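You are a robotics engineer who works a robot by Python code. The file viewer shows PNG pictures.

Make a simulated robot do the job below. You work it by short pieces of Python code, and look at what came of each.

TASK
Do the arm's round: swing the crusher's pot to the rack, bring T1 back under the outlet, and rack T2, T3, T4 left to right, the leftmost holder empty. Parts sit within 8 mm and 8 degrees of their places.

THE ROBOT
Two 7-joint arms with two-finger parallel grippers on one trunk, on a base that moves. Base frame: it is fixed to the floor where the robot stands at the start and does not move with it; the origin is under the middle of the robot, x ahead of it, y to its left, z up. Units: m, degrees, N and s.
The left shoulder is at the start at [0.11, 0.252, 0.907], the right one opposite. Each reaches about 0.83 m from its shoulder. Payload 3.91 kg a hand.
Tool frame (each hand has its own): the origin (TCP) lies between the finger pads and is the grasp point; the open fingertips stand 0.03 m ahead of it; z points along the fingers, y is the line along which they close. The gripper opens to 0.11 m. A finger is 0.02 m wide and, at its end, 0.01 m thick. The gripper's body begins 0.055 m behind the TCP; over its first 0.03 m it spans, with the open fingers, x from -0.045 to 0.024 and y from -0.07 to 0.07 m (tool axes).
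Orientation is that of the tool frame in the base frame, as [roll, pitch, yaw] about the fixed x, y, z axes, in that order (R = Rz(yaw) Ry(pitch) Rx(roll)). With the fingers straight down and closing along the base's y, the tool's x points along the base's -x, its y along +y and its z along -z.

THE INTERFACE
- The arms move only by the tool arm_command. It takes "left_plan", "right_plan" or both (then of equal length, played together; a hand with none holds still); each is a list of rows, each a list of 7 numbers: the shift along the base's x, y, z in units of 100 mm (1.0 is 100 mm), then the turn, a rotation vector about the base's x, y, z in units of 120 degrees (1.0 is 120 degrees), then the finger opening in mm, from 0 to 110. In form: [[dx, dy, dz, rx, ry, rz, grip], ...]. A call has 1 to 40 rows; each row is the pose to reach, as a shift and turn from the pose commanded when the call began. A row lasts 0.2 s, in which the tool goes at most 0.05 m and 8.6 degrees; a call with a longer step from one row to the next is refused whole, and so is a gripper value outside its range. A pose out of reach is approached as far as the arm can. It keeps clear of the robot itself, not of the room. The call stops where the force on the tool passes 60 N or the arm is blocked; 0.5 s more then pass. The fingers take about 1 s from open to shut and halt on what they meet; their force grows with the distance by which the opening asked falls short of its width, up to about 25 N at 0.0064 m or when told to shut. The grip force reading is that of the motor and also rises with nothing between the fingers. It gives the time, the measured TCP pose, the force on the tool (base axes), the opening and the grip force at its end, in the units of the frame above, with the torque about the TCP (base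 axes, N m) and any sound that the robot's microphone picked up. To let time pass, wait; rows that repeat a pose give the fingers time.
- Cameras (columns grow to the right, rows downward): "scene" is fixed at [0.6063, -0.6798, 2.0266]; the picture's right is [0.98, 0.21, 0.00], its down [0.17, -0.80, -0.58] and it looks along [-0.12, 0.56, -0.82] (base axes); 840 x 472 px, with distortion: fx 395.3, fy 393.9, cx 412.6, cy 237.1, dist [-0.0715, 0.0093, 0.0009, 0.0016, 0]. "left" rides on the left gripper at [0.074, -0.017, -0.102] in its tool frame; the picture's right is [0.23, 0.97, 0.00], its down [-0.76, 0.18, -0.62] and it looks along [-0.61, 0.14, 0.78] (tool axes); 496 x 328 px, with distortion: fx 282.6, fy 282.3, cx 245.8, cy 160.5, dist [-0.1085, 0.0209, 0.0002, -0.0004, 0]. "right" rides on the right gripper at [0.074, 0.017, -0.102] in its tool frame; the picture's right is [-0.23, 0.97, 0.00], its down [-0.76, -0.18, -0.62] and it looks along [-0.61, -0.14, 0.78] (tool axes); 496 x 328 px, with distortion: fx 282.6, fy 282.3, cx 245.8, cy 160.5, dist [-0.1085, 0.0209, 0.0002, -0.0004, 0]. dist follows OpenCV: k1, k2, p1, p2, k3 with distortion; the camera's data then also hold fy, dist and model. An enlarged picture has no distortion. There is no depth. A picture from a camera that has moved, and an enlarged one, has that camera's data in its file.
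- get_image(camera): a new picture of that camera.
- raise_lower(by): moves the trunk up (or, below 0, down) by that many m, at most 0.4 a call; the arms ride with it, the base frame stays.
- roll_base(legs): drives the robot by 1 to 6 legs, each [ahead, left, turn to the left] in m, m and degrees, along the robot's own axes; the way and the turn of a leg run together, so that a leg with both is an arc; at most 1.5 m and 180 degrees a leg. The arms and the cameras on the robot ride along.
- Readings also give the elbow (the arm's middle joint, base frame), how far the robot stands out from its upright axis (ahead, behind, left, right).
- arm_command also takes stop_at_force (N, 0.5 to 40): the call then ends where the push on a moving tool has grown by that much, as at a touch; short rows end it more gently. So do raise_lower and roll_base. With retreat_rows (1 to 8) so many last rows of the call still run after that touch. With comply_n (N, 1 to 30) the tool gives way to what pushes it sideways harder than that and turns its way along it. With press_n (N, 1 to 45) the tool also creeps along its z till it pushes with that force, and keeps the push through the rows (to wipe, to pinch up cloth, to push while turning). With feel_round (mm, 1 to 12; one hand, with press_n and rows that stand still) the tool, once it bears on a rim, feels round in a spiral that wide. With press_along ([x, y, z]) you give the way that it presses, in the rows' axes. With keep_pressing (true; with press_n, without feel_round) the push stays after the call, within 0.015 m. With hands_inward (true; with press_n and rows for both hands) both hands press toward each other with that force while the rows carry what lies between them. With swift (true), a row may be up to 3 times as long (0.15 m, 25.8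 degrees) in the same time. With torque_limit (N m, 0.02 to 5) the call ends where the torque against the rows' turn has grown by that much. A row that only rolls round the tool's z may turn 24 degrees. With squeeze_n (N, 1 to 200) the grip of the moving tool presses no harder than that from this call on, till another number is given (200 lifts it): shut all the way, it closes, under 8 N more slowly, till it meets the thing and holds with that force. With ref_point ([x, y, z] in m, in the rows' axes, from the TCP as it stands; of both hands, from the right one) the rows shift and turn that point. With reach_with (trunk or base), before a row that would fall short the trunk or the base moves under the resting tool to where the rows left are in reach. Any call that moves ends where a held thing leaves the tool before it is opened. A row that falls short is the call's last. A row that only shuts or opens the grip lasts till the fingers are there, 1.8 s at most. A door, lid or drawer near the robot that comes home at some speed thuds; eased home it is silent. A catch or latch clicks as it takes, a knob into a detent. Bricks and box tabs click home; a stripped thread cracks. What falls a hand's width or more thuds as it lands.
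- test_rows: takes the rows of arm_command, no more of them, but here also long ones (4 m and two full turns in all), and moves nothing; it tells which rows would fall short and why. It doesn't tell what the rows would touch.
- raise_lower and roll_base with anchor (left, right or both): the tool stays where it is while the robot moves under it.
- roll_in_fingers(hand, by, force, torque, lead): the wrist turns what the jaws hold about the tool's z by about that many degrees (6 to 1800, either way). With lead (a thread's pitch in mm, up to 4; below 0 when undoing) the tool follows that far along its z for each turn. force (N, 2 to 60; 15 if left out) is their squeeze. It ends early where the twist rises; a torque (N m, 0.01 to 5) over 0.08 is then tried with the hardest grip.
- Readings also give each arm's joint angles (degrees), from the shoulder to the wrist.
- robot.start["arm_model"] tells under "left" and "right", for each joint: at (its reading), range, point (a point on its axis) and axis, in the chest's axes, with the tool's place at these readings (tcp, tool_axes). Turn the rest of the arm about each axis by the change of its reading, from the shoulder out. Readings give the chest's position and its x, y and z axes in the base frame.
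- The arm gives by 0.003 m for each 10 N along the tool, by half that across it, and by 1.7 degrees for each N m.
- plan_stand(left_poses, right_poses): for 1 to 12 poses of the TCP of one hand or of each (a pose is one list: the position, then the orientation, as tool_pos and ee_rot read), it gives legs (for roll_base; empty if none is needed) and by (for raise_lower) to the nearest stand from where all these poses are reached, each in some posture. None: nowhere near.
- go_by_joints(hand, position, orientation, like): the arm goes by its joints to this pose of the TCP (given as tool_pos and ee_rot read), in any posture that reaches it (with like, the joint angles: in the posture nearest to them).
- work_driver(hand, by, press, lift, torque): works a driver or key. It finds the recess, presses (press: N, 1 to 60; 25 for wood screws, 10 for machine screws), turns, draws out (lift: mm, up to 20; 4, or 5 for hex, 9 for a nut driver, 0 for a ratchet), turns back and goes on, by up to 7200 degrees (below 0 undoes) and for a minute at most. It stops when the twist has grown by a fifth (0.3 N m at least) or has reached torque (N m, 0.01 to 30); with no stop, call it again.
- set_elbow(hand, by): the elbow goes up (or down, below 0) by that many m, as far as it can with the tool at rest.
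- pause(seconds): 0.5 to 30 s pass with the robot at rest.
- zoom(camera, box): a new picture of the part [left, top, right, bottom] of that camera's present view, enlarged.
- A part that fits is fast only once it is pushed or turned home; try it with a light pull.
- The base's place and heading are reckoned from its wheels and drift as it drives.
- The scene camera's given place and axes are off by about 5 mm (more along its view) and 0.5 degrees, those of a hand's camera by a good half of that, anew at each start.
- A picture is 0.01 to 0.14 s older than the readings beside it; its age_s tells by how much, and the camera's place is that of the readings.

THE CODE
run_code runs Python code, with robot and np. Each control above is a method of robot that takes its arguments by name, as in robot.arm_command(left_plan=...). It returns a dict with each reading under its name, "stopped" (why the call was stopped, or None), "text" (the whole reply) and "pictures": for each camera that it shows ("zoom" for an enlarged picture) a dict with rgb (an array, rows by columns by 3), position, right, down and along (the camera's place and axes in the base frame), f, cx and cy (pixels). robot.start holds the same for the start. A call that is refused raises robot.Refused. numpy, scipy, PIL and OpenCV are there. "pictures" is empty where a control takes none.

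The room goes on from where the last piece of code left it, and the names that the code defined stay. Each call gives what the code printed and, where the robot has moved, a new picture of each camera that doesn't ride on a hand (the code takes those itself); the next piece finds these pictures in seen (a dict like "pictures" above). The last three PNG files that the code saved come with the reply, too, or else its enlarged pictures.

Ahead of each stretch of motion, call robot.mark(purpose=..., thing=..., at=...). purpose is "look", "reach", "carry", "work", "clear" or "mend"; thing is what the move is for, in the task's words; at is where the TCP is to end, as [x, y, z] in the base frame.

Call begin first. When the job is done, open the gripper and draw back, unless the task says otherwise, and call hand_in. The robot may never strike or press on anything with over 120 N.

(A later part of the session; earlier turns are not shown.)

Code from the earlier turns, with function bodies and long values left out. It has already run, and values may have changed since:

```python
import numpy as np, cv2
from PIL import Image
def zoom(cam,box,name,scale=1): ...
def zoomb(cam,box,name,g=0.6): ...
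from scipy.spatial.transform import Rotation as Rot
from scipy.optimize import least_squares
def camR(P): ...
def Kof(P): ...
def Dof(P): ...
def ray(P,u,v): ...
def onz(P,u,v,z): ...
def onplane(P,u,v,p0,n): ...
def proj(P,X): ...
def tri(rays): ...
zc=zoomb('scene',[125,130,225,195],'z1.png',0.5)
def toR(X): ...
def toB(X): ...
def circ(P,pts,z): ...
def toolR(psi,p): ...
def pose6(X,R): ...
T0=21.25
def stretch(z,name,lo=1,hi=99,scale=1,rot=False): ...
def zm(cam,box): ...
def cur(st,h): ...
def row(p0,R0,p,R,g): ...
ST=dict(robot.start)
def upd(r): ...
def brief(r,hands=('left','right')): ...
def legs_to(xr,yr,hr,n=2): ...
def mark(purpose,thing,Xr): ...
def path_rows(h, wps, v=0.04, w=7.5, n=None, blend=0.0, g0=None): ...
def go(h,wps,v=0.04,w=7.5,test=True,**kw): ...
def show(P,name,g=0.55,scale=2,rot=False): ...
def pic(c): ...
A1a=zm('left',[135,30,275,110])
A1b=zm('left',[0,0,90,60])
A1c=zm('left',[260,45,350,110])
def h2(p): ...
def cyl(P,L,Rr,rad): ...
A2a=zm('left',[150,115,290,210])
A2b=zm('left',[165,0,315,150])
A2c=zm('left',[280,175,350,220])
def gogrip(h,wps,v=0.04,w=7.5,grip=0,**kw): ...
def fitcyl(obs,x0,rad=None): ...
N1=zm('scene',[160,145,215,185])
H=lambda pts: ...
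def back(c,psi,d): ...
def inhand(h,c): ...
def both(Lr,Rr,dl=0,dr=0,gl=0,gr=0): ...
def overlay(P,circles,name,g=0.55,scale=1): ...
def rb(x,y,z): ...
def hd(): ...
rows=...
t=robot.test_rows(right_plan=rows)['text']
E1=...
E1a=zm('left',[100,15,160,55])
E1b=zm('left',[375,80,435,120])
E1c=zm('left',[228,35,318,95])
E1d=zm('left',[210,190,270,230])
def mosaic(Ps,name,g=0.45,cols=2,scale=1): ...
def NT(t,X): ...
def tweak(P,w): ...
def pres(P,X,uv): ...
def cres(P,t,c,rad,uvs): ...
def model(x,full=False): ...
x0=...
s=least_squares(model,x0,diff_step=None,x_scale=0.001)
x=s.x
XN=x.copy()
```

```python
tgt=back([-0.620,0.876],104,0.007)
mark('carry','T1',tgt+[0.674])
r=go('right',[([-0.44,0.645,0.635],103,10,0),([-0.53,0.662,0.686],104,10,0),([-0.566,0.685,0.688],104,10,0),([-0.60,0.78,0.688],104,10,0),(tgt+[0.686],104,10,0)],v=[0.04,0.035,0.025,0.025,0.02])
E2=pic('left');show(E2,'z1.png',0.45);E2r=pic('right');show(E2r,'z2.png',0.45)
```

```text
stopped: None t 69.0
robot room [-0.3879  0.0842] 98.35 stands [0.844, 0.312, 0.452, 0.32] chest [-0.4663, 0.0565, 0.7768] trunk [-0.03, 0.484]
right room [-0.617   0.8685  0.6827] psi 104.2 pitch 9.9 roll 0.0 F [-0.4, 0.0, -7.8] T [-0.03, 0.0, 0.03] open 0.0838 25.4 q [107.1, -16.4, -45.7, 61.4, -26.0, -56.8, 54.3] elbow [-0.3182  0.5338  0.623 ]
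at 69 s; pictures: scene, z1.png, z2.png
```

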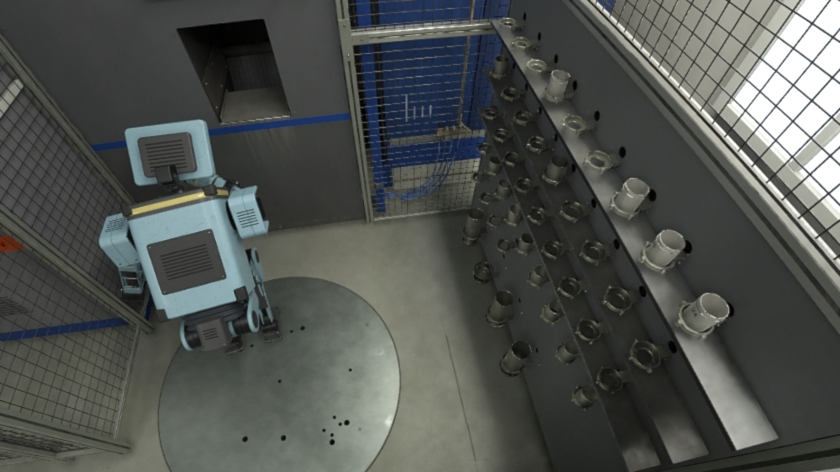

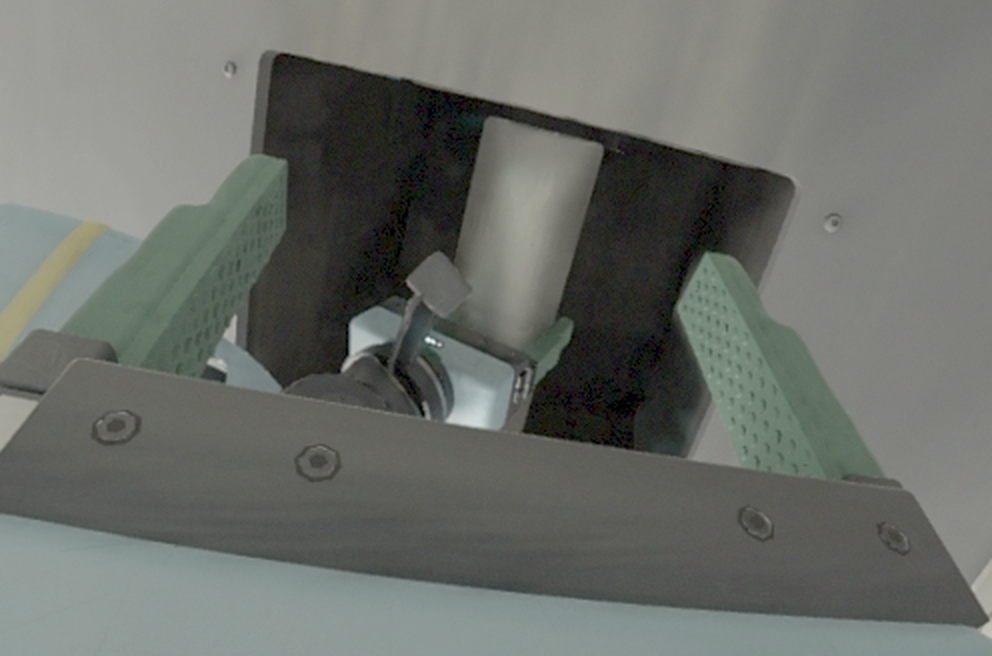

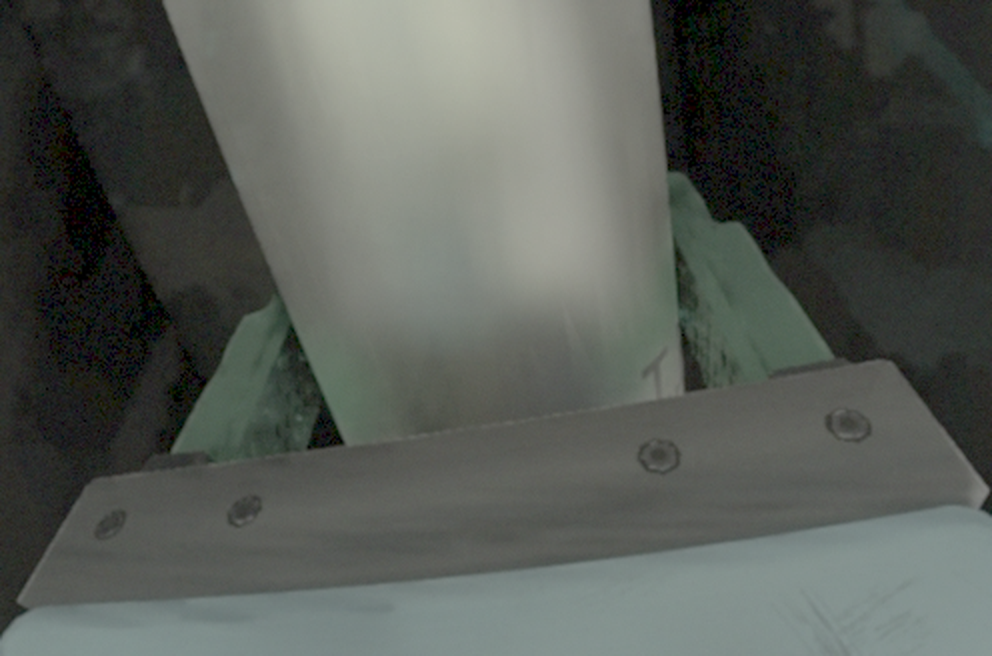

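```python
def zavg(cam,box,n=4):
    zs=[zm(cam,box) for _ in range(n)];Q=dict(zs[0]);Q['rgb']=np.mean([z['rgb'] for z in zs],0);return Q
from scipy.ndimage import map_coordinates,gaussian_filter1d
def auto_cyl(P,c0,zs,rad=0.0428,win=0.012,verbose=True):
    # silhouette edges of an upright cylinder: profile across the line of sight, averaged over heights
    o=toR(P['position'])[:2];c0=np.array(c0,float);d=c0-o;D=np.linalg.norm(d);d/=D;n=np.array([-d[1],d[0]])
    half=D*np.tan(np.arcsin(rad/D));g=(np.asarray(P['rgb'],float)/255.)**0.7;ang=[]
    for sg in (-1,1):
        ts=sg*half+np.arange(-win,win,0.0001);prof=0
        for z in zs:
            U=proj(P,toB(np.c_[c0[0]+ts*n[0],c0[1]+ts*n[1],np.full(len(ts),z)]))
            prof=prof+np.stack([map_coordinates(g[...,k],[U[:,1],U[:,0]],order=1,mode='nearest') for k in range(3)],1)
        gr=np.linalg.norm(gaussian_filter1d(prof/len(zs),3,axis=0,order=1),axis=1);k=np.argmax(gr[8:-8])+8
        ang.append(np.arctan2(ts[k],D))
        if verbose: print('edge',round(ts[k],4),'contrast',round(gr[k]/np.median(gr),1))
    m=np.mean(ang);hw=(ang[1]-ang[0])/2;DD=rad/np.sin(hw)
    return o+DD*(d*np.cos(m)+n*np.sin(m))
E2a=zavg('left',[222,40,326,110]);E2s=zm('left',[100,15,160,55]);E2t=zm('left',[375,80,435,120])
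wl=XN[27:30]+XN[33:36]
print(auto_cyl(tweak(E2a,wl),[-0.62,0.876],np.linspace(0.548,0.58,20)))
print('check on T3, visit 1',auto_cyl(tweak(A1a,XN[27:30]),[-0.656,0.853],np.linspace(0.54,0.57,20)),toR(NT(XN[16:20],[XN[10],XN[11],0])))
mosaic([E2s,E2t],'z1.png');show(E2a,'z2.png',0.35)
print(toR(E1['position']),toR(E2a['position']))
for Pp,X in ((E2s,[XN[0],-.003,XN[1]]),(E2t,[-XN[0],-.003,XN[1]]),(E1a,[XN[0],-.003,XN[1]]),(E1b,[-XN[0],-.003,XN[1]])): print(proj(tweak(Pp,wl),NT(XN[20:24],X)))
```

```text
edge -0.0417 contrast 151.0
edge 0.0447 contrast 37.5
[-0.6218  0.8743]
edge -0.0435 contrast 65.0
edge 0.0424 contrast 49.4
check on T3, visit 1 [-0.6555  0.8543] [[-0.6559  0.8534  0.5262]]
324 496
[-0.6851  0.4621  0.5293] [-0.6846  0.4625  0.5292]
[[128.4832 157.1938]]
[[337.4132 250.2851]]
[[127.7923 154.9937]]
[[333.8546 246.7476]]
at 69 s; pictures: z1.png, z2.png
```

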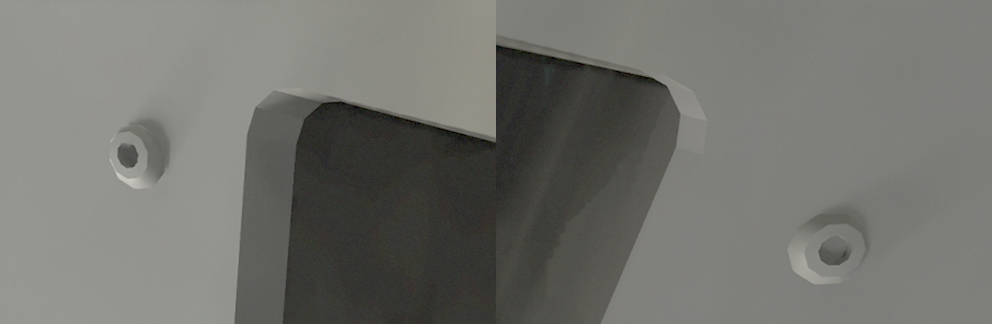

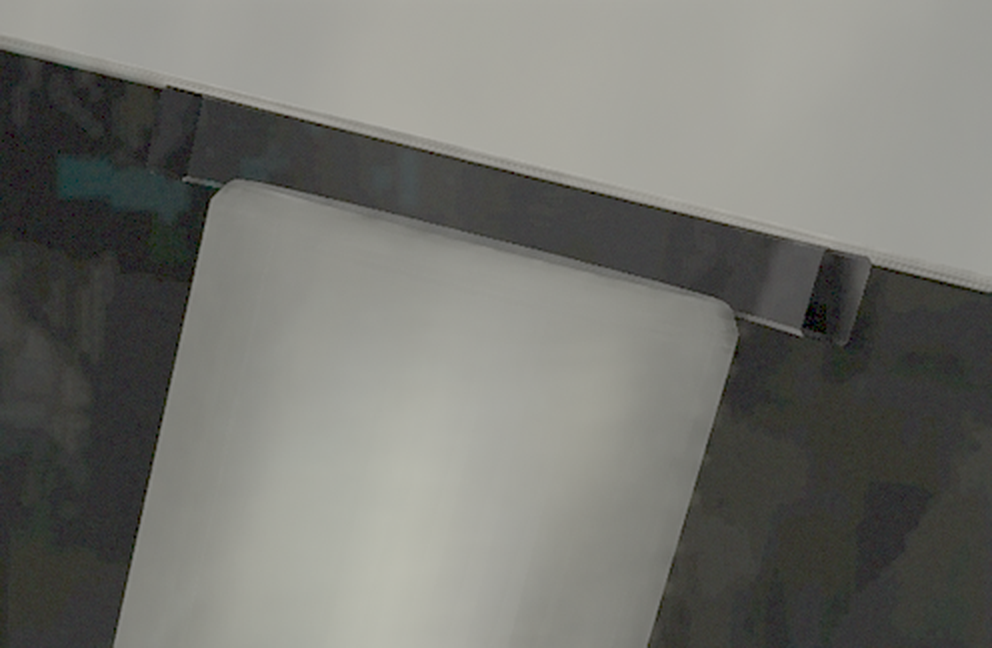

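```python
p=toR(ST['right_tool_pos'])
r=go('right',[([p[0]+0.0005,p[1]+0.002,p[2]-0.005],104.2,9.9,0),([p[0]+0.0005,p[1]+0.002,0.667],104.2,9.9,0)],v=0.004,stop_at_force=6)
E3a=zavg('left',[222,40,326,110]);print(auto_cyl(tweak(E3a,wl),[-0.62,0.876],np.linspace(0.545,0.58,20)));show(E3a,'z2.png',0.35)
```

```text
stopped: None t 70.5
robot room [-0.3879  0.0842] 98.35 stands [0.847, 0.312, 0.452, 0.32] chest [-0.4662, 0.0563, 0.7768] trunk [-0.03, 0.484]
right room [-0.6157  0.872   0.6714] psi 104.1 pitch 10.0 roll -0.1 F [-0.4, 0.6, -5.0] T [0.01, -0.11, -0.01] open 0.0838 25.2 q [106.5, -16.4, -45.9, 60.0, -27.3, -55.3, 55.6] elbow [-0.3233  0.5306  0.6178]
edge -0.0409 contrast 115.4
edge 0.0449 contrast 38.5
[-0.6218  0.8773]
at 71 s; pictures: scene, z2.png
```

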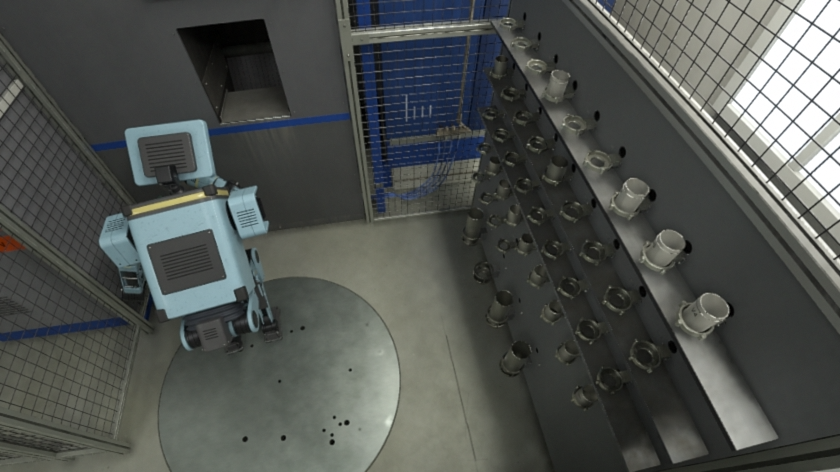

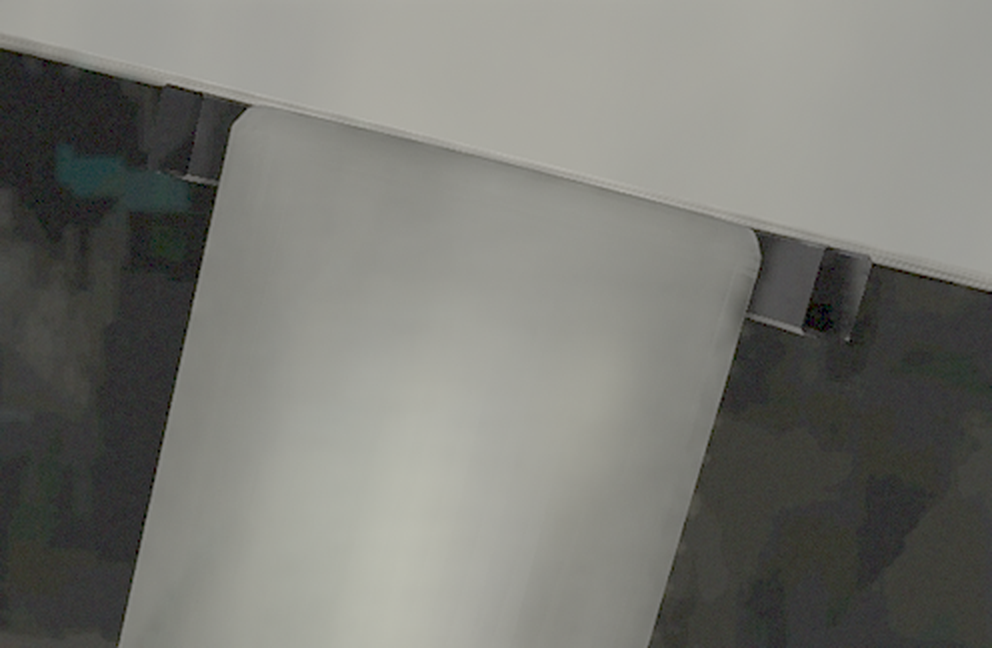

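```python
p=toR(ST['right_tool_pos'])
wp=[(back(p,104,0.09)+[0.675],104,10,110),(back(p,104,0.19)+[0.675],104,10,110),([-0.46,0.64,0.61],100,18,110),(rb(0.49,-0.36,0.37),hd()-15,48,110)]
rows=[[0,0,0,0,0,0,110]]+path_rows('right',wp,v=[0.022,0.035,0.042,0.044])
t=robot.test_rows(right_plan=rows)['text'];print(t,len(rows))
if 'every row' in t:
    mark('clear','T1',wp[-1][0])
    r=upd(robot.arm_command(right_plan=rows));brief(r)
    E4a=zavg('left',[222,40,326,110]);print(auto_cyl(tweak(E4a,wl),[-0.62,0.876],np.linspace(0.545,0.58,20)));show(E4a,'z2.png',0.4)
    E4=pic('left');show(E4,'z1.png',0.45,rot=True)
```

```text
every row is in reach 22
stopped: None t 76.2
robot room [-0.3879  0.0842] 98.35 stands [0.588, 0.312, 0.452, 0.595] chest [-0.4661, 0.056, 0.777] trunk [-0.03, 0.484]
left room [-0.6634  0.5818  0.5694] psi 71.9 pitch 16.7 roll -0.1 F [-0.8, 0.0, 0.4] T [0.04, 0.0, -0.03] open 0.1093 0.0 q [38.7, 24.0, -4.8, 143.6, 27.6, -54.7, 1.6] elbow [-0.7966  0.1607  0.458 ]
right room [-0.1085  0.6179  0.3663] psi 83.3 pitch 47.9 roll 0.1 F [0.6, -0.2, 0.1] T [0.0, 0.01, 0.03] open 0.1101 0.0 q [31.1, 53.7, -20.6, 127.3, 0.7, -64.2, 66.9] elbow [0.0985 0.2805 0.5584]
edge -0.0408 contrast 81.3
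edge 0.0449 contrast 41.3
[-0.6218  0.8778]
at 76 s; pictures: scene, z2.png, z1.png
```

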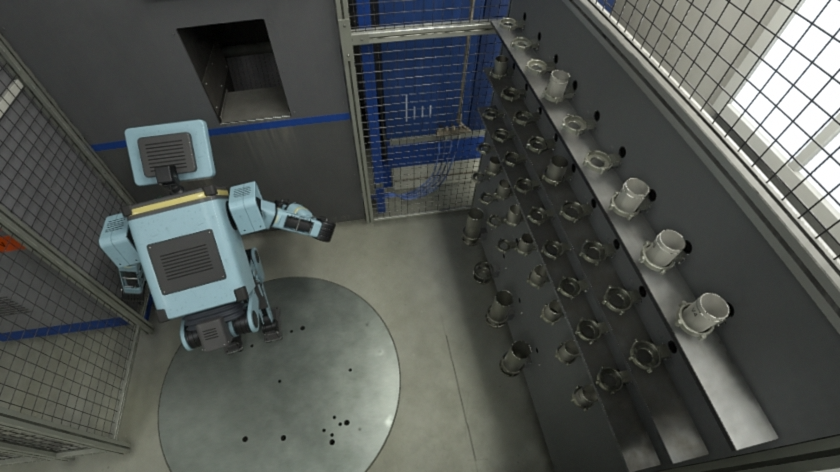

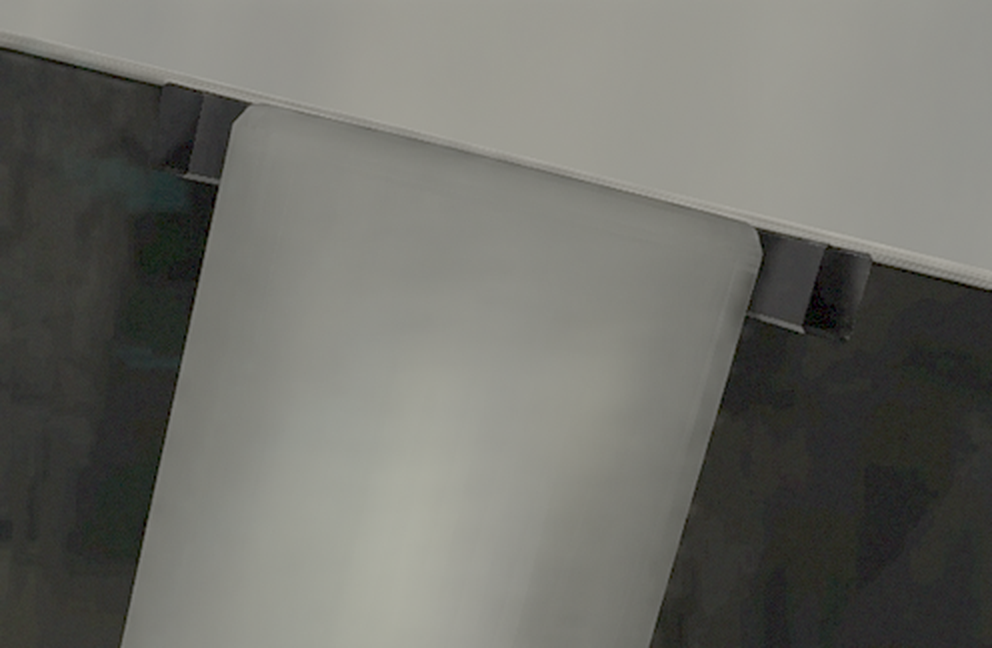

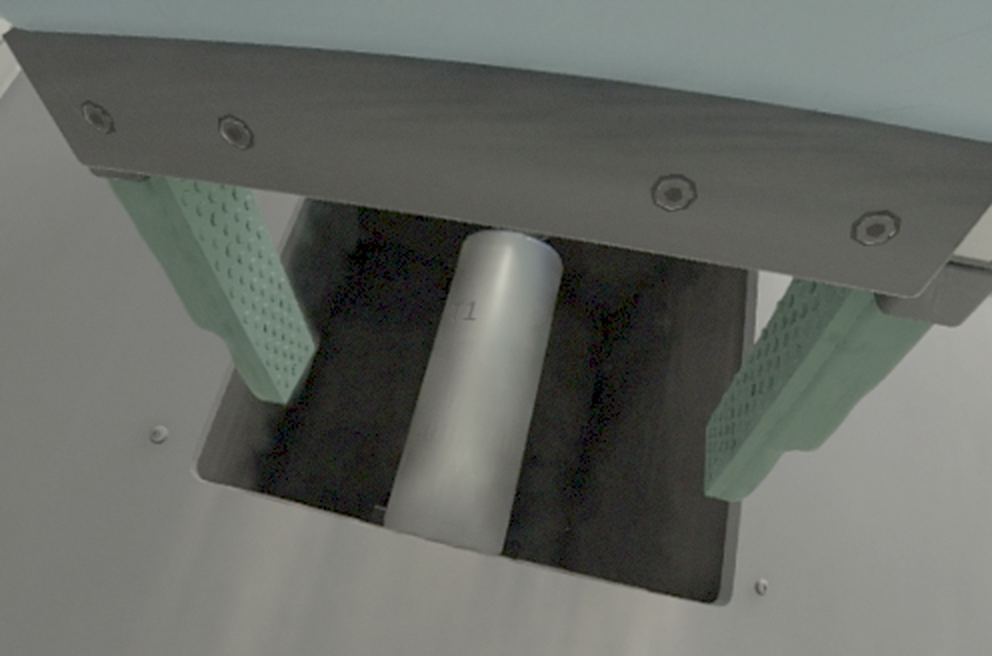

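```python
def legs_via(pts):
    b=ST['robot x, y, heading'];c=np.array(b[:2]);h=np.radians(b[2]);L=[]
    for xr,yr,hr in pts:
        t=toB([xr,yr,0])[:2];d=t-c;dth=np.radians(hr+T0)-h;a=h+dth/2;k=1 if abs(dth)<1e-6 else dth/2/np.sin(dth/2)
        L.append([float(k*(np.cos(a)*d[0]+np.sin(a)*d[1])),float(k*(-np.sin(a)*d[0]+np.cos(a)*d[1])),float(np.degrees(dth))]);c=t;h+=dth
    return L
def sweep(L,pts):
    b=ST['robot x, y, heading'];c=toR([b[0],b[1],0])[:2];h=np.radians(b[2]-T0);out=[]
    for a,l,t in L:
        for i in range(100):
            h+=np.radians(t)/200;M=np.array([[np.cos(h),-np.sin(h)],[np.sin(h),np.cos(h)]]);c=c+M@[a/100,l/100];h+=np.radians(t)/200
            out.append(c+np.array(pts)@M.T)
    o=np.array(out).reshape(-1,2);return o.min(0),o.max(0)
L=legs_via([(-0.10,-0.01,50),(0.22,0.11,0)]);sw=sweep(L,[(0.59,0.245),(0.53,0.12),(0.52,-0.3),(0.49,-0.435),(0.12,-0.6),(0.13,0.455),(-0.32,0.2),(-0.32,-0.2)]);print(L,sw)
if sw[1][1]<0.70:
    mark('reach','T2',[0.873,-0.352,0.272])
    r=upd(robot.roll_base(legs=L));brief(r)
    F1=pic('right');show(F1,'z1.png')
    N2=zm('scene',[160,145,215,185]);overlay(N2,[(-0.6382,0.8773,0.523,0.0549,(255,0,0)),(-0.6382,0.8773,0.524,0.0428,(0,255,0))],'z2.png',0.45,1.5)
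```

```text
[[-0.012507162676625017, -0.311904479384818, -48.349999999999994], [0.3517895303173988, -0.02734022037545802, -49.99999999999999]] (array([-0.8536, -0.4895]), array([0.8089, 0.7028]))
at 76 s; pictures: none, as the robot has not moved
```

```python
L=legs_via([(-0.14,-0.08,50),(0.22,0.11,0)]);sw=sweep(L,[(0.59,0.245),(0.53,0.12),(0.52,-0.3),(0.49,-0.435),(0.12,-0.6),(0.13,0.455),(-0.32,0.2),(-0.32,-0.2)]);print(L,sw)
if sw[1][1]<0.70:
    mark('reach','T2',[0.873,-0.352,0.272])
    r=upd(robot.roll_base(legs=L));brief(r)
    F1=pic('right');show(F1,'z1.png')
    N2=zm('scene',[160,145,215,185]);overlay(N2,[(-0.6382,0.8773,0.523,0.0549,(255,0,0)),(-0.6382,0.8773,0.524,0.0428,(0,255,0))],'z2.png',0.45,1.5)
```

```text
[[-0.09313317558050514, -0.2919218656976499, -48.349999999999994], [0.4197614988219957, 0.020706723645316876, -49.99999999999999]] (array([-0.8537, -0.4895]), array([0.8089, 0.6708]))
stopped: None t 81.7
robot room [0.203  0.1232] 2.25 stands [0.588, 0.312, 0.452, 0.595] chest [0.2699, 0.2455, 0.7772] trunk [-0.03, 0.484]
left room [0.7275 0.3387 0.5707] psi -24.2 pitch 16.7 roll -0.1 F [0.6, 0.8, -0.1] T [0.03, -0.02, 0.01] open 0.1093 0.1 q [38.7, 23.9, -4.8, 143.6, 27.6, -54.8, 1.6] elbow [0.3213 0.5138 0.4555]
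right room [ 0.7039 -0.2174  0.3657] psi -12.8 pitch 47.9 roll 0.1 F [0.4, 0.0, -0.4] T [-0.02, 0.0, -0.02] open 0.1101 0.1 q [31.2, 53.6, -20.7, 127.3, 0.8, -64.4, 66.7] elbow [ 0.347  -0.3841  0.5561]
at 82 s; pictures: scene, z1.png, z2.png
```

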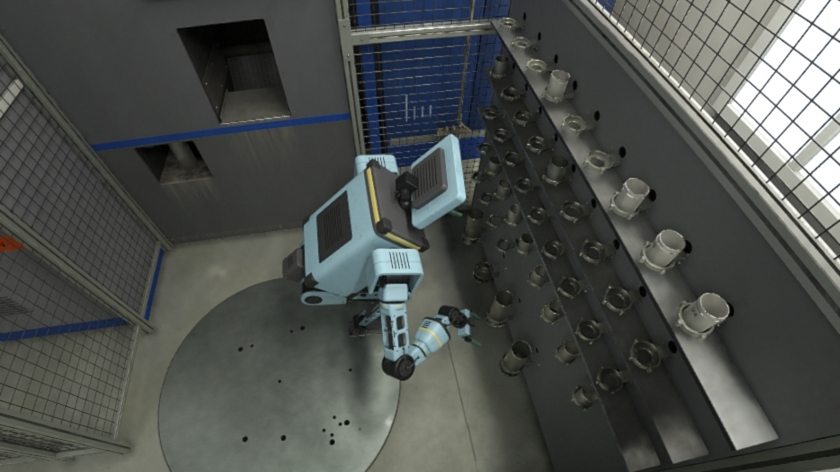

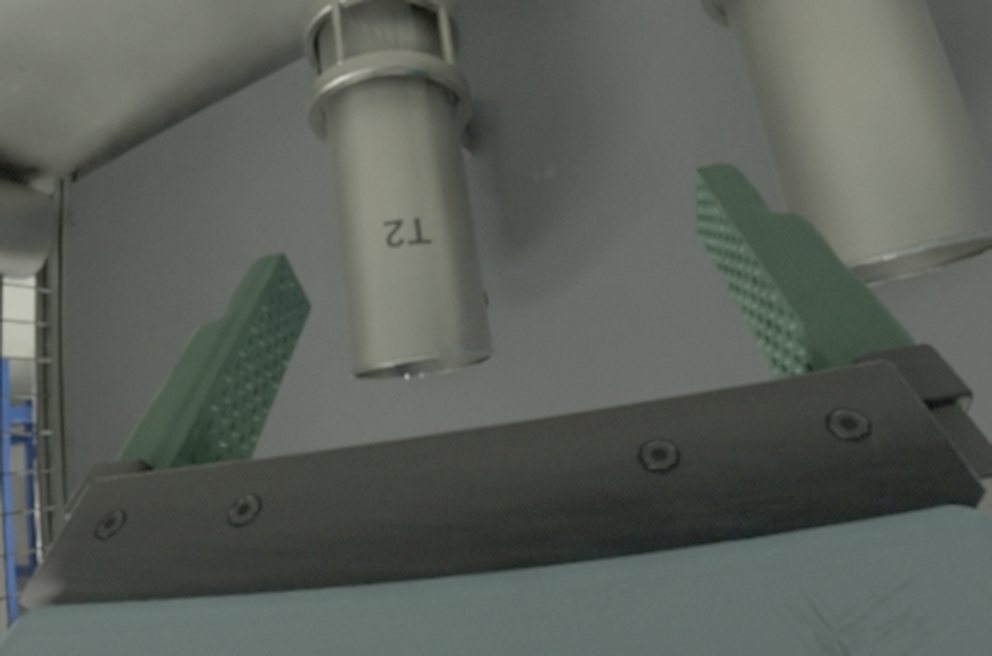

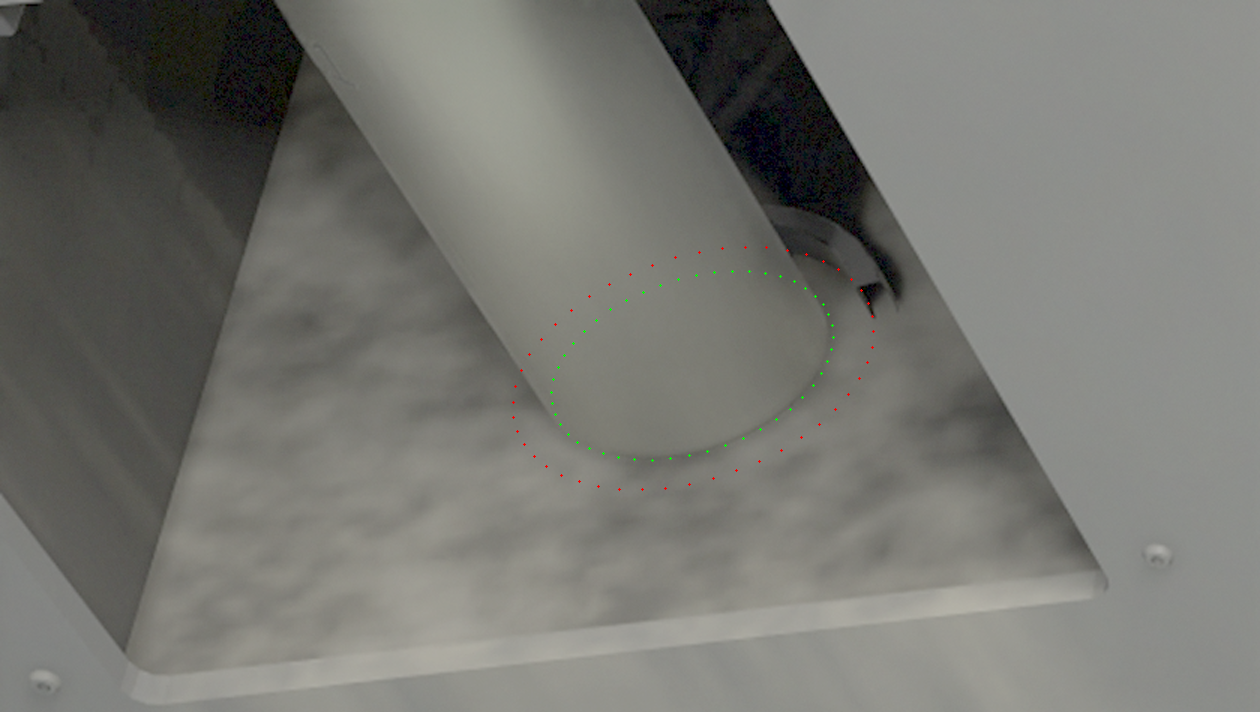

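```python
F1a=zm('right',[140,20,270,130]);F1b=zm('right',[350,0,496,145])
c2=fitcyl([(F1,H([(329,140),(356,368),(465,170),(492,350)]))],[0.88,-0.35],0.0428);print(c2)
cT2=auto_cyl(F1a,c2[0],np.linspace(0.21,0.27,20),win=0.006);print(cT2)
c3=fitcyl([(F1,H([(738,40),(778,180),(926,3),(985,195)]))],[0.88,-0.09],0.0428);print(c3)
cT3=auto_cyl(F1b,c3[0],np.linspace(0.26,0.31,20),win=0.006);print(cT3)
show(F1a,'z1.png');show(F1b,'z2.png')
cH2=2*cT3-cT2;cH1=3*cT3-2*cT2;print(cH2,cH1)
rows=path_rows('right',[(back(cT2,-20,0.095)+[0.273],-20,10,110),(back(cT2,-20,0.007)+[0.27],-20,10,110),(back(cT2,-20,0.007)+[0.355],-20,10,110),([0.745,-0.22,0.36],0,10,110),([0.745,0.02,0.36],20,10,110),(back(cH2,28,0.007)+[0.352],28,10,110),(back(cH2,28,0.007)+[0.265],28,10,110)],v=0.048,w=8.3)
print(len(rows),robot.test_rows(right_plan=rows)['text'])
```

```text
(array([ 0.8941, -0.3395]), np.float64(0.0009170064608568715))
edge -0.0441 contrast 4.2
edge 0.0438 contrast 12.7
[ 0.8882 -0.3365]
(array([ 0.8927, -0.0787]), np.float64(0.0022106863748499114))
edge -0.0437 contrast 10.5
edge 0.0451 contrast 8.7
[ 0.8844 -0.0805]
[0.8806 0.1754] [0.8769 0.4314]
24 every row is in reach
at 82 s; pictures: scene, z1.png, z2.png
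```

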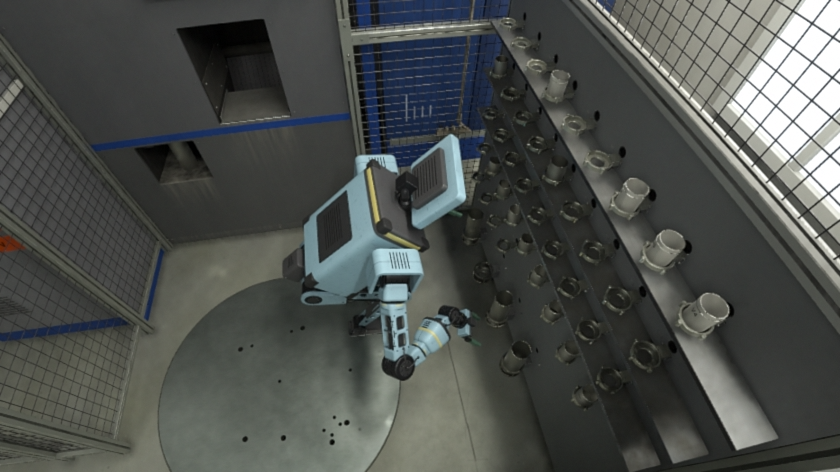

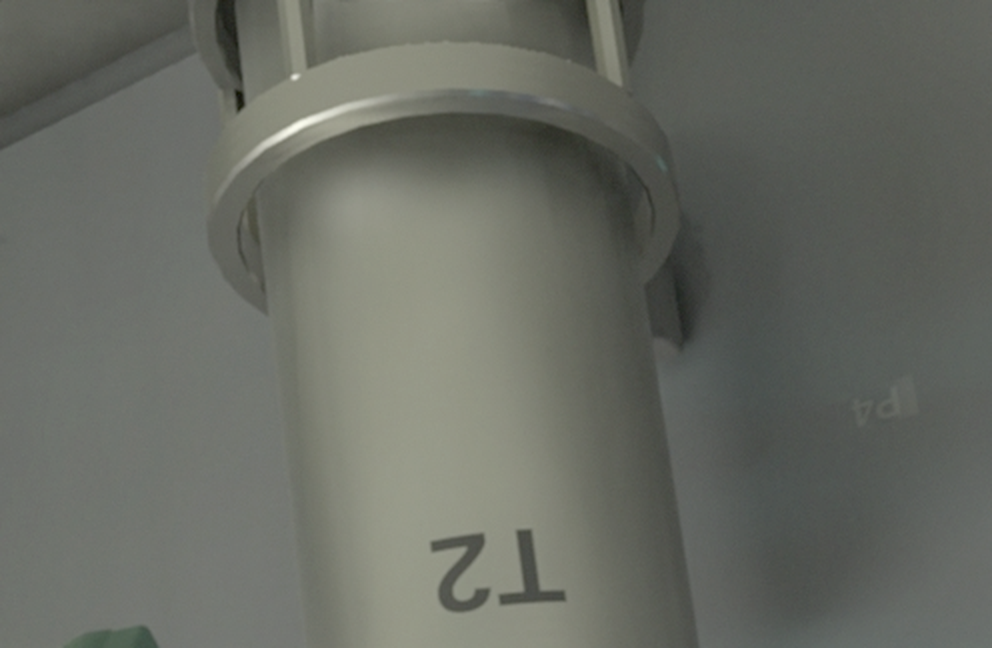

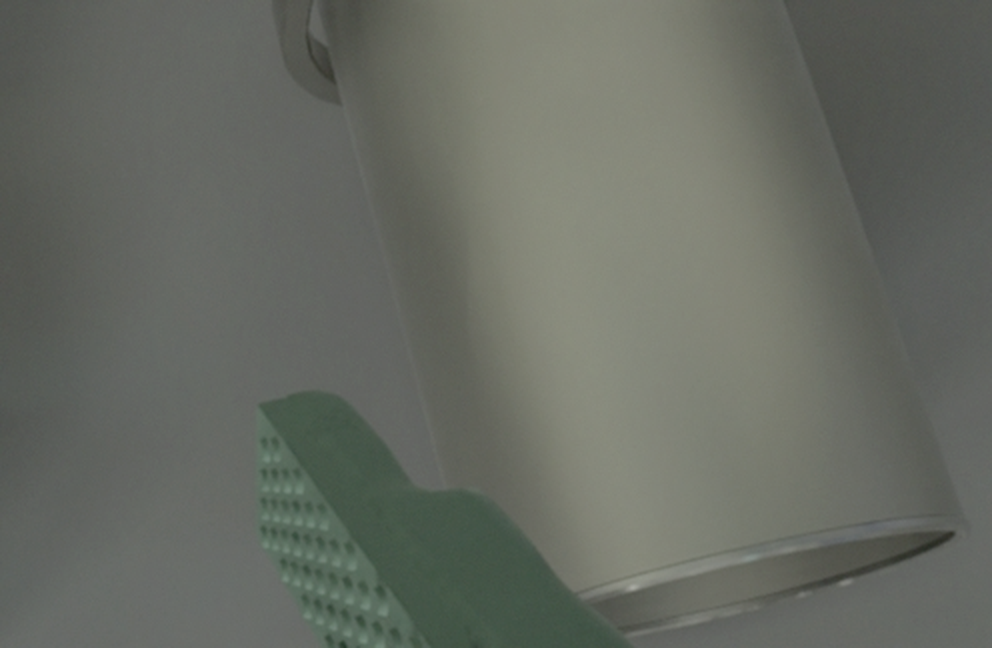

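```python
cT4=np.array([0.880,0.437])
Rr=path_rows('right',[(back(cT2,-20,0.095)+[0.274],-20,10,110)],n=10)
Lr=path_rows('left',[(back(cT4,0,0.10)+[0.274],0,10,110)],n=10)
t=robot.test_rows(left_plan=Lr,right_plan=Rr)['text'];print(t)
if 'every row' in t:
    mark('reach','T2 and T4',back(cT2,-20,0.007)+[0.272])
    r=upd(robot.arm_command(left_plan=Lr,right_plan=Rr));brief(r)
    F2=zavg('right',[100,0,400,200],2);G2=zavg('left',[100,0,400,200],2);show(F2,'z1.png');show(G2,'z2.png')
    a=auto_cyl(F2,cT2,np.linspace(0.23,0.27,20),win=0.008);print(a)
    b=auto_cyl(G2,cT4,np.linspace(0.23,0.27,20),win=0.014);print(b)
```

```text
every row is in reach
stopped: None t 84.2
robot room [0.2035 0.1233] 2.25 stands [0.629, 0.312, 0.37, 0.524] chest [0.2716, 0.2448, 0.7764] trunk [-0.03, 0.484]
left room [0.7801 0.4389 0.2756] psi -0.5 pitch 9.7 roll 0.2 F [-0.4, 0.3, -0.1] T [0.03, -0.01, 0.0] open 0.1093 0.0 q [36.9, 11.1, -5.1, 82.6, 17.3, 9.3, -6.7] elbow [0.3117 0.4405 0.4336]
right room [ 0.7976 -0.3056  0.2746] psi -20.1 pitch 10.1 roll 0.1 F [-0.5, -0.3, -0.1] T [-0.01, 0.02, 0.0] open 0.1101 0.0 q [38.5, 24.9, -9.8, 78.2, -89.3, -28.7, 122.1] elbow [ 0.3507 -0.2559  0.459 ]
edge -0.0446 contrast 8.0
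edge 0.0452 contrast 7.0
[ 0.8834 -0.3339]
edge -0.0467 contrast 4.6
edge 0.0468 contrast 37.0
[0.8667 0.4362]
at 84 s; pictures: scene, z1.png, z2.png
```

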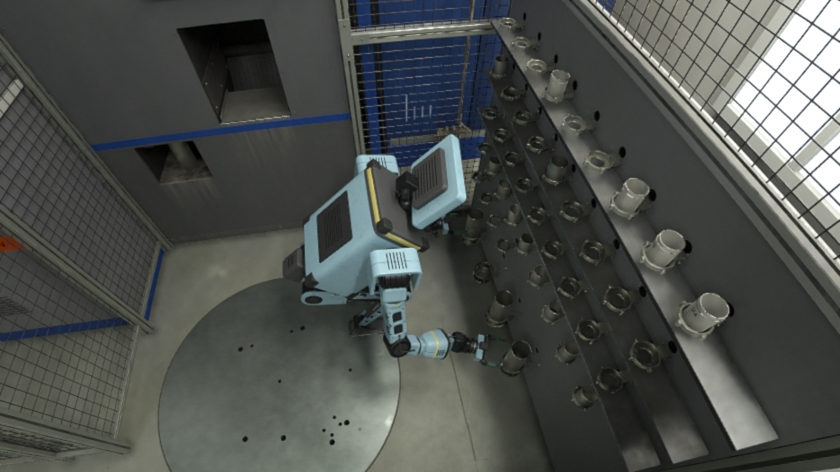

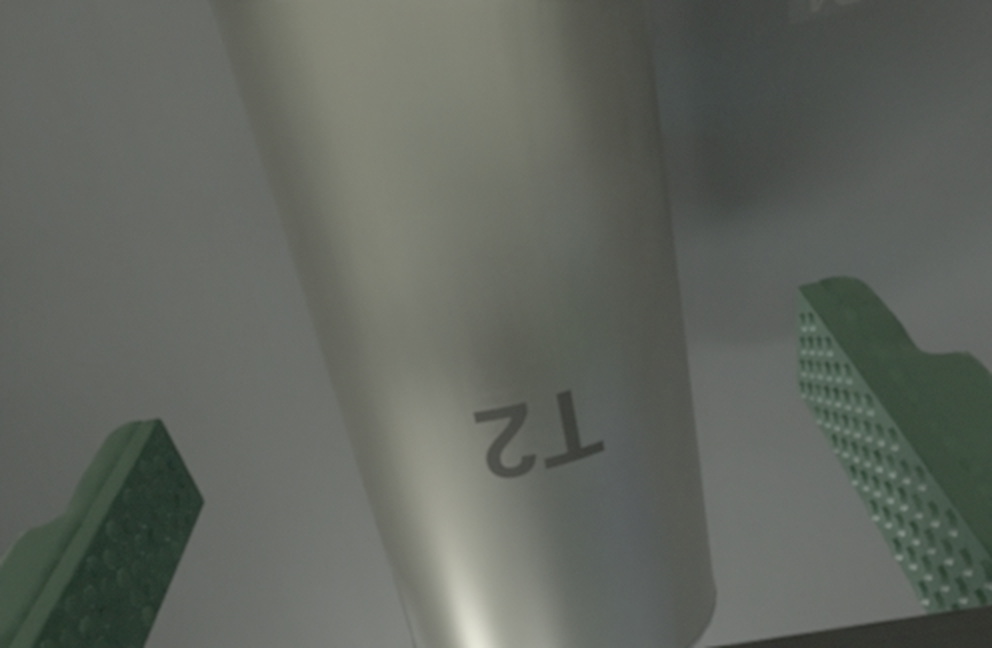

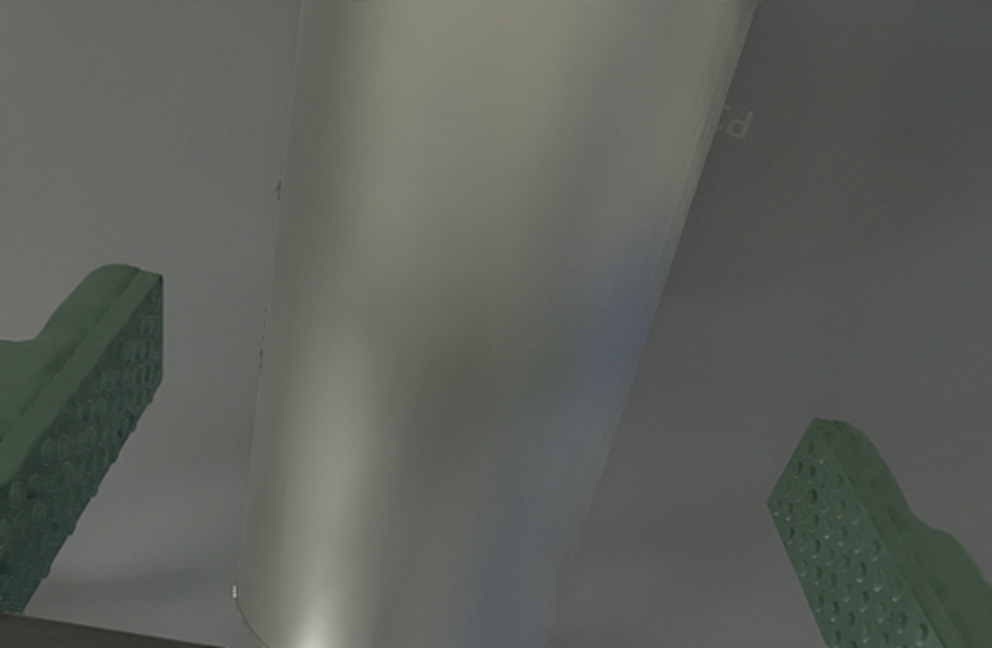

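```python
cT2=a+np.array([0.0003,0.001]);cT4=b+np.array([0,-0.0018])
Rr=path_rows('right',[(back(cT2,-20,0.007)+[0.2725],-20,10,110)],n=6)
Lr=path_rows('left',[(back(cT4,0,0.007)+[0.2735],0,10,110)],n=6)
t=robot.test_rows(left_plan=Lr,right_plan=Rr)['text'];print(t)
if 'every row' in t:
    r=upd(robot.arm_command(left_plan=Lr,right_plan=Rr));brief(r)
    F3=zavg('right',[60,0,400,200],2);G3=zavg('left',[110,0,450,200],2);show(F3,'z1.png');show(G3,'z2.png')
    a=auto_cyl(F3,cT2,np.linspace(0.222,0.245,20),win=0.007);print(a,inhand('right',a))
    b=auto_cyl(G3,cT4,np.linspace(0.222,0.245,20),win=0.007);print(b,inhand('left',b))
```

```text
every row is in reach
stopped: None t 86.4
robot room [0.2035 0.1233] 2.25 stands [0.707, 0.312, 0.356, 0.552] chest [0.2717, 0.2449, 0.7763] trunk [-0.03, 0.484]
left room [0.8566 0.4317 0.271 ] psi 0.1 pitch 10.4 roll -0.3 F [0.4, 0.1, 0.0] T [0.03, -0.02, -0.02] open 0.1093 0.1 q [50.5, 8.9, -6.9, 68.5, 16.8, 9.1, -6.5] elbow [0.3935 0.4315 0.4353]
right room [ 0.8761 -0.3289  0.2722] psi -20.1 pitch 10.1 roll 0.1 F [0.1, 0.1, 0.3] T [0.02, -0.02, -0.03] open 0.1101 0.0 q [54.3, 25.7, -14.9, 60.4, -94.2, -25.7, 130.9] elbow [ 0.4344 -0.2576  0.4649]
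edge -0.0482 contrast 5.0
edge 0.0436 contrast 4.4
[ 0.8821 -0.3344] (0.00755475402354207, -0.0030858942948348866)
edge -0.0445 contrast 11.4
edge 0.0485 contrast 45.6
[0.8641 0.4357] (0.007492132203284814, 0.003984682693834093)
at 86 s; pictures: scene, z1.png, z2.png
```

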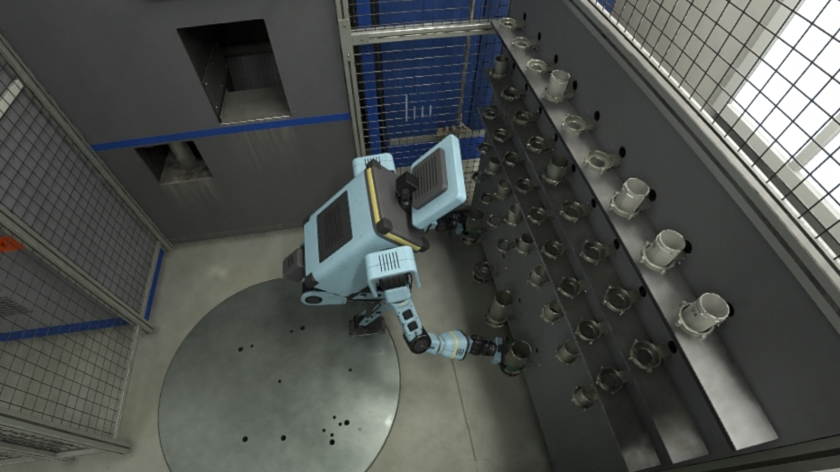

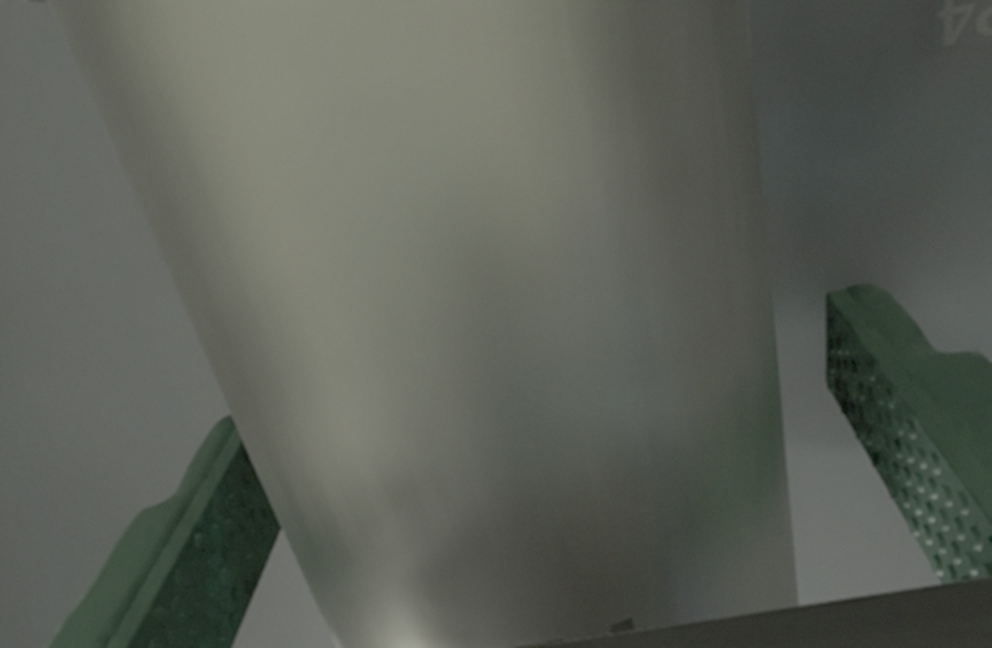

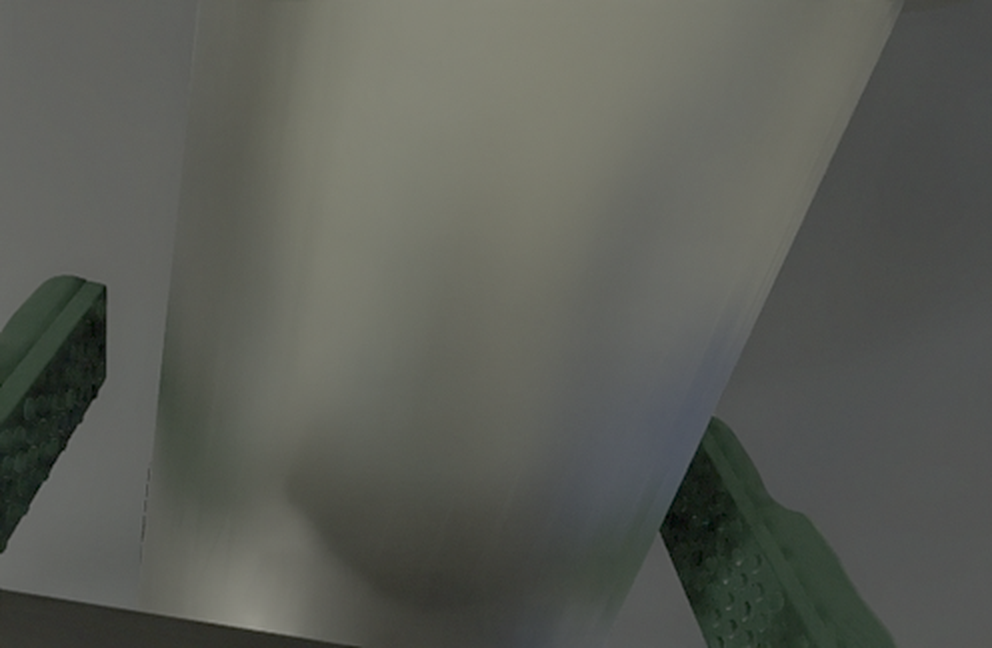

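```python
dL=toB([0,0.002,0])*10
r=upd(robot.arm_command(left_plan=[[0,0,0,0,0,0,0]],right_plan=[[0,0,0,0,0,0,0]]));brief(r)
F4=zavg('right',[60,0,400,200],2);G4=zavg('left',[110,0,450,200],2)
a=auto_cyl(F4,a,np.linspace(0.222,0.245,20),win=0.007);print(a,inhand('right',a))
b=auto_cyl(G4,b,np.linspace(0.222,0.245,20),win=0.007);print(b,inhand('left',b))
pR=toR(ST['right_tool_pos']);pL=toR(ST['left_tool_pos']);ZG_R=pR[2];ZG_L=pL[2]
cH2=np.array([0.8705,0.1783])
if 0.08<r['left_opening']<0.088 and 0.08<r['right_opening']<0.088:
    Rr=path_rows('right',[([pR[0],pR[1],0.357],-20,10,0),([0.785,-0.28,0.36],-13,10,0),([0.745,-0.18,0.36],-3,10,0),([0.745,0.02,0.36],17,10,0),([0.785,0.125,0.358],26,10,0),(back(cH2,28,0.0065)+[0.352],28,10,0)],v=[0.02,0.035,0.04,0.04,0.035,0.024])
    Lr=path_rows('left',[([pL[0],pL[1],0.354],0,10,0),([0.76,0.43,0.357],-2,10,0),([0.725,0.41,0.36],-8,10,0)],v=[0.02,0.028,0.025])
    Lr,Rr=both(Lr,Rr)
    t=robot.test_rows(left_plan=Lr,right_plan=Rr)['text'];print(t,len(Rr))
    if 'every row' in t:
        mark('carry','T2',back(cH2,28,0.0065)+[0.272])
        r=upd(robot.arm_command(left_plan=Lr,right_plan=Rr));brief(r)
        C7=zm('scene',[455,235,515,290]);show(C7,'z2.png',0.55,1)
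```

```text
stopped: None t 87.9
robot room [0.2035 0.1233] 2.25 stands [0.702, 0.312, 0.355, 0.54] chest [0.2717, 0.2449, 0.7764] trunk [-0.03, 0.484]
left room [0.8571 0.4328 0.271 ] psi 0.3 pitch 10.3 roll -0.1 F [-2.0, 2.4, -0.8] T [0.05, 0.03, 0.0] open 0.0828 25.1 q [50.5, 8.7, -6.7, 68.5, 16.6, 9.0, -6.7] elbow [0.3929 0.4294 0.4356]
right room [ 0.876  -0.3292  0.2724] psi -20.3 pitch 10.2 roll 0.1 F [0.8, -1.3, -0.1] T [0.03, 0.02, -0.04] open 0.084 25.2 q [54.3, 25.7, -14.8, 60.4, -94.1, -25.9, 130.8] elbow [ 0.4344 -0.2576  0.4649]
edge -0.0449 contrast 16.3
edge 0.0416 contrast 3.8
[ 0.8865 -0.3386] (0.013202451820866183, -0.005230604902640936)
edge -0.0467 contrast 6.4
edge 0.0446 contrast 55.0
[0.8641 0.4348] (0.007012992362058614, 0.0019523815657555654)
every row is in reach 24
stopped: None t 93.9
robot room [0.2035 0.1233] 2.25 stands [0.715, 0.312, 0.408, 0.321] chest [0.2716, 0.2456, 0.7765] trunk [-0.03, 0.484]
left room [0.7259 0.4106 0.3594] psi -8.2 pitch 10.2 roll -0.2 F [0.3, -0.1, -8.5] T [-0.01, 0.05, 0.0] open 0.0828 24.5 q [23.5, 16.7, -5.0, 109.4, 19.0, -3.6, -5.7] elbow [0.2387 0.4722 0.4576]
right room [0.8674 0.1739 0.3521] psi 28.2 pitch 10.0 roll -0.2 F [-0.1, -0.3, -7.3] T [-0.01, 0.06, -0.01] open 0.0837 25.3 q [62.2, 2.2, -41.6, 74.8, -59.1, -14.0, 72.1] elbow [ 0.4708 -0.1114  0.4445]
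at 94 s; pictures: scene, z2.png
```

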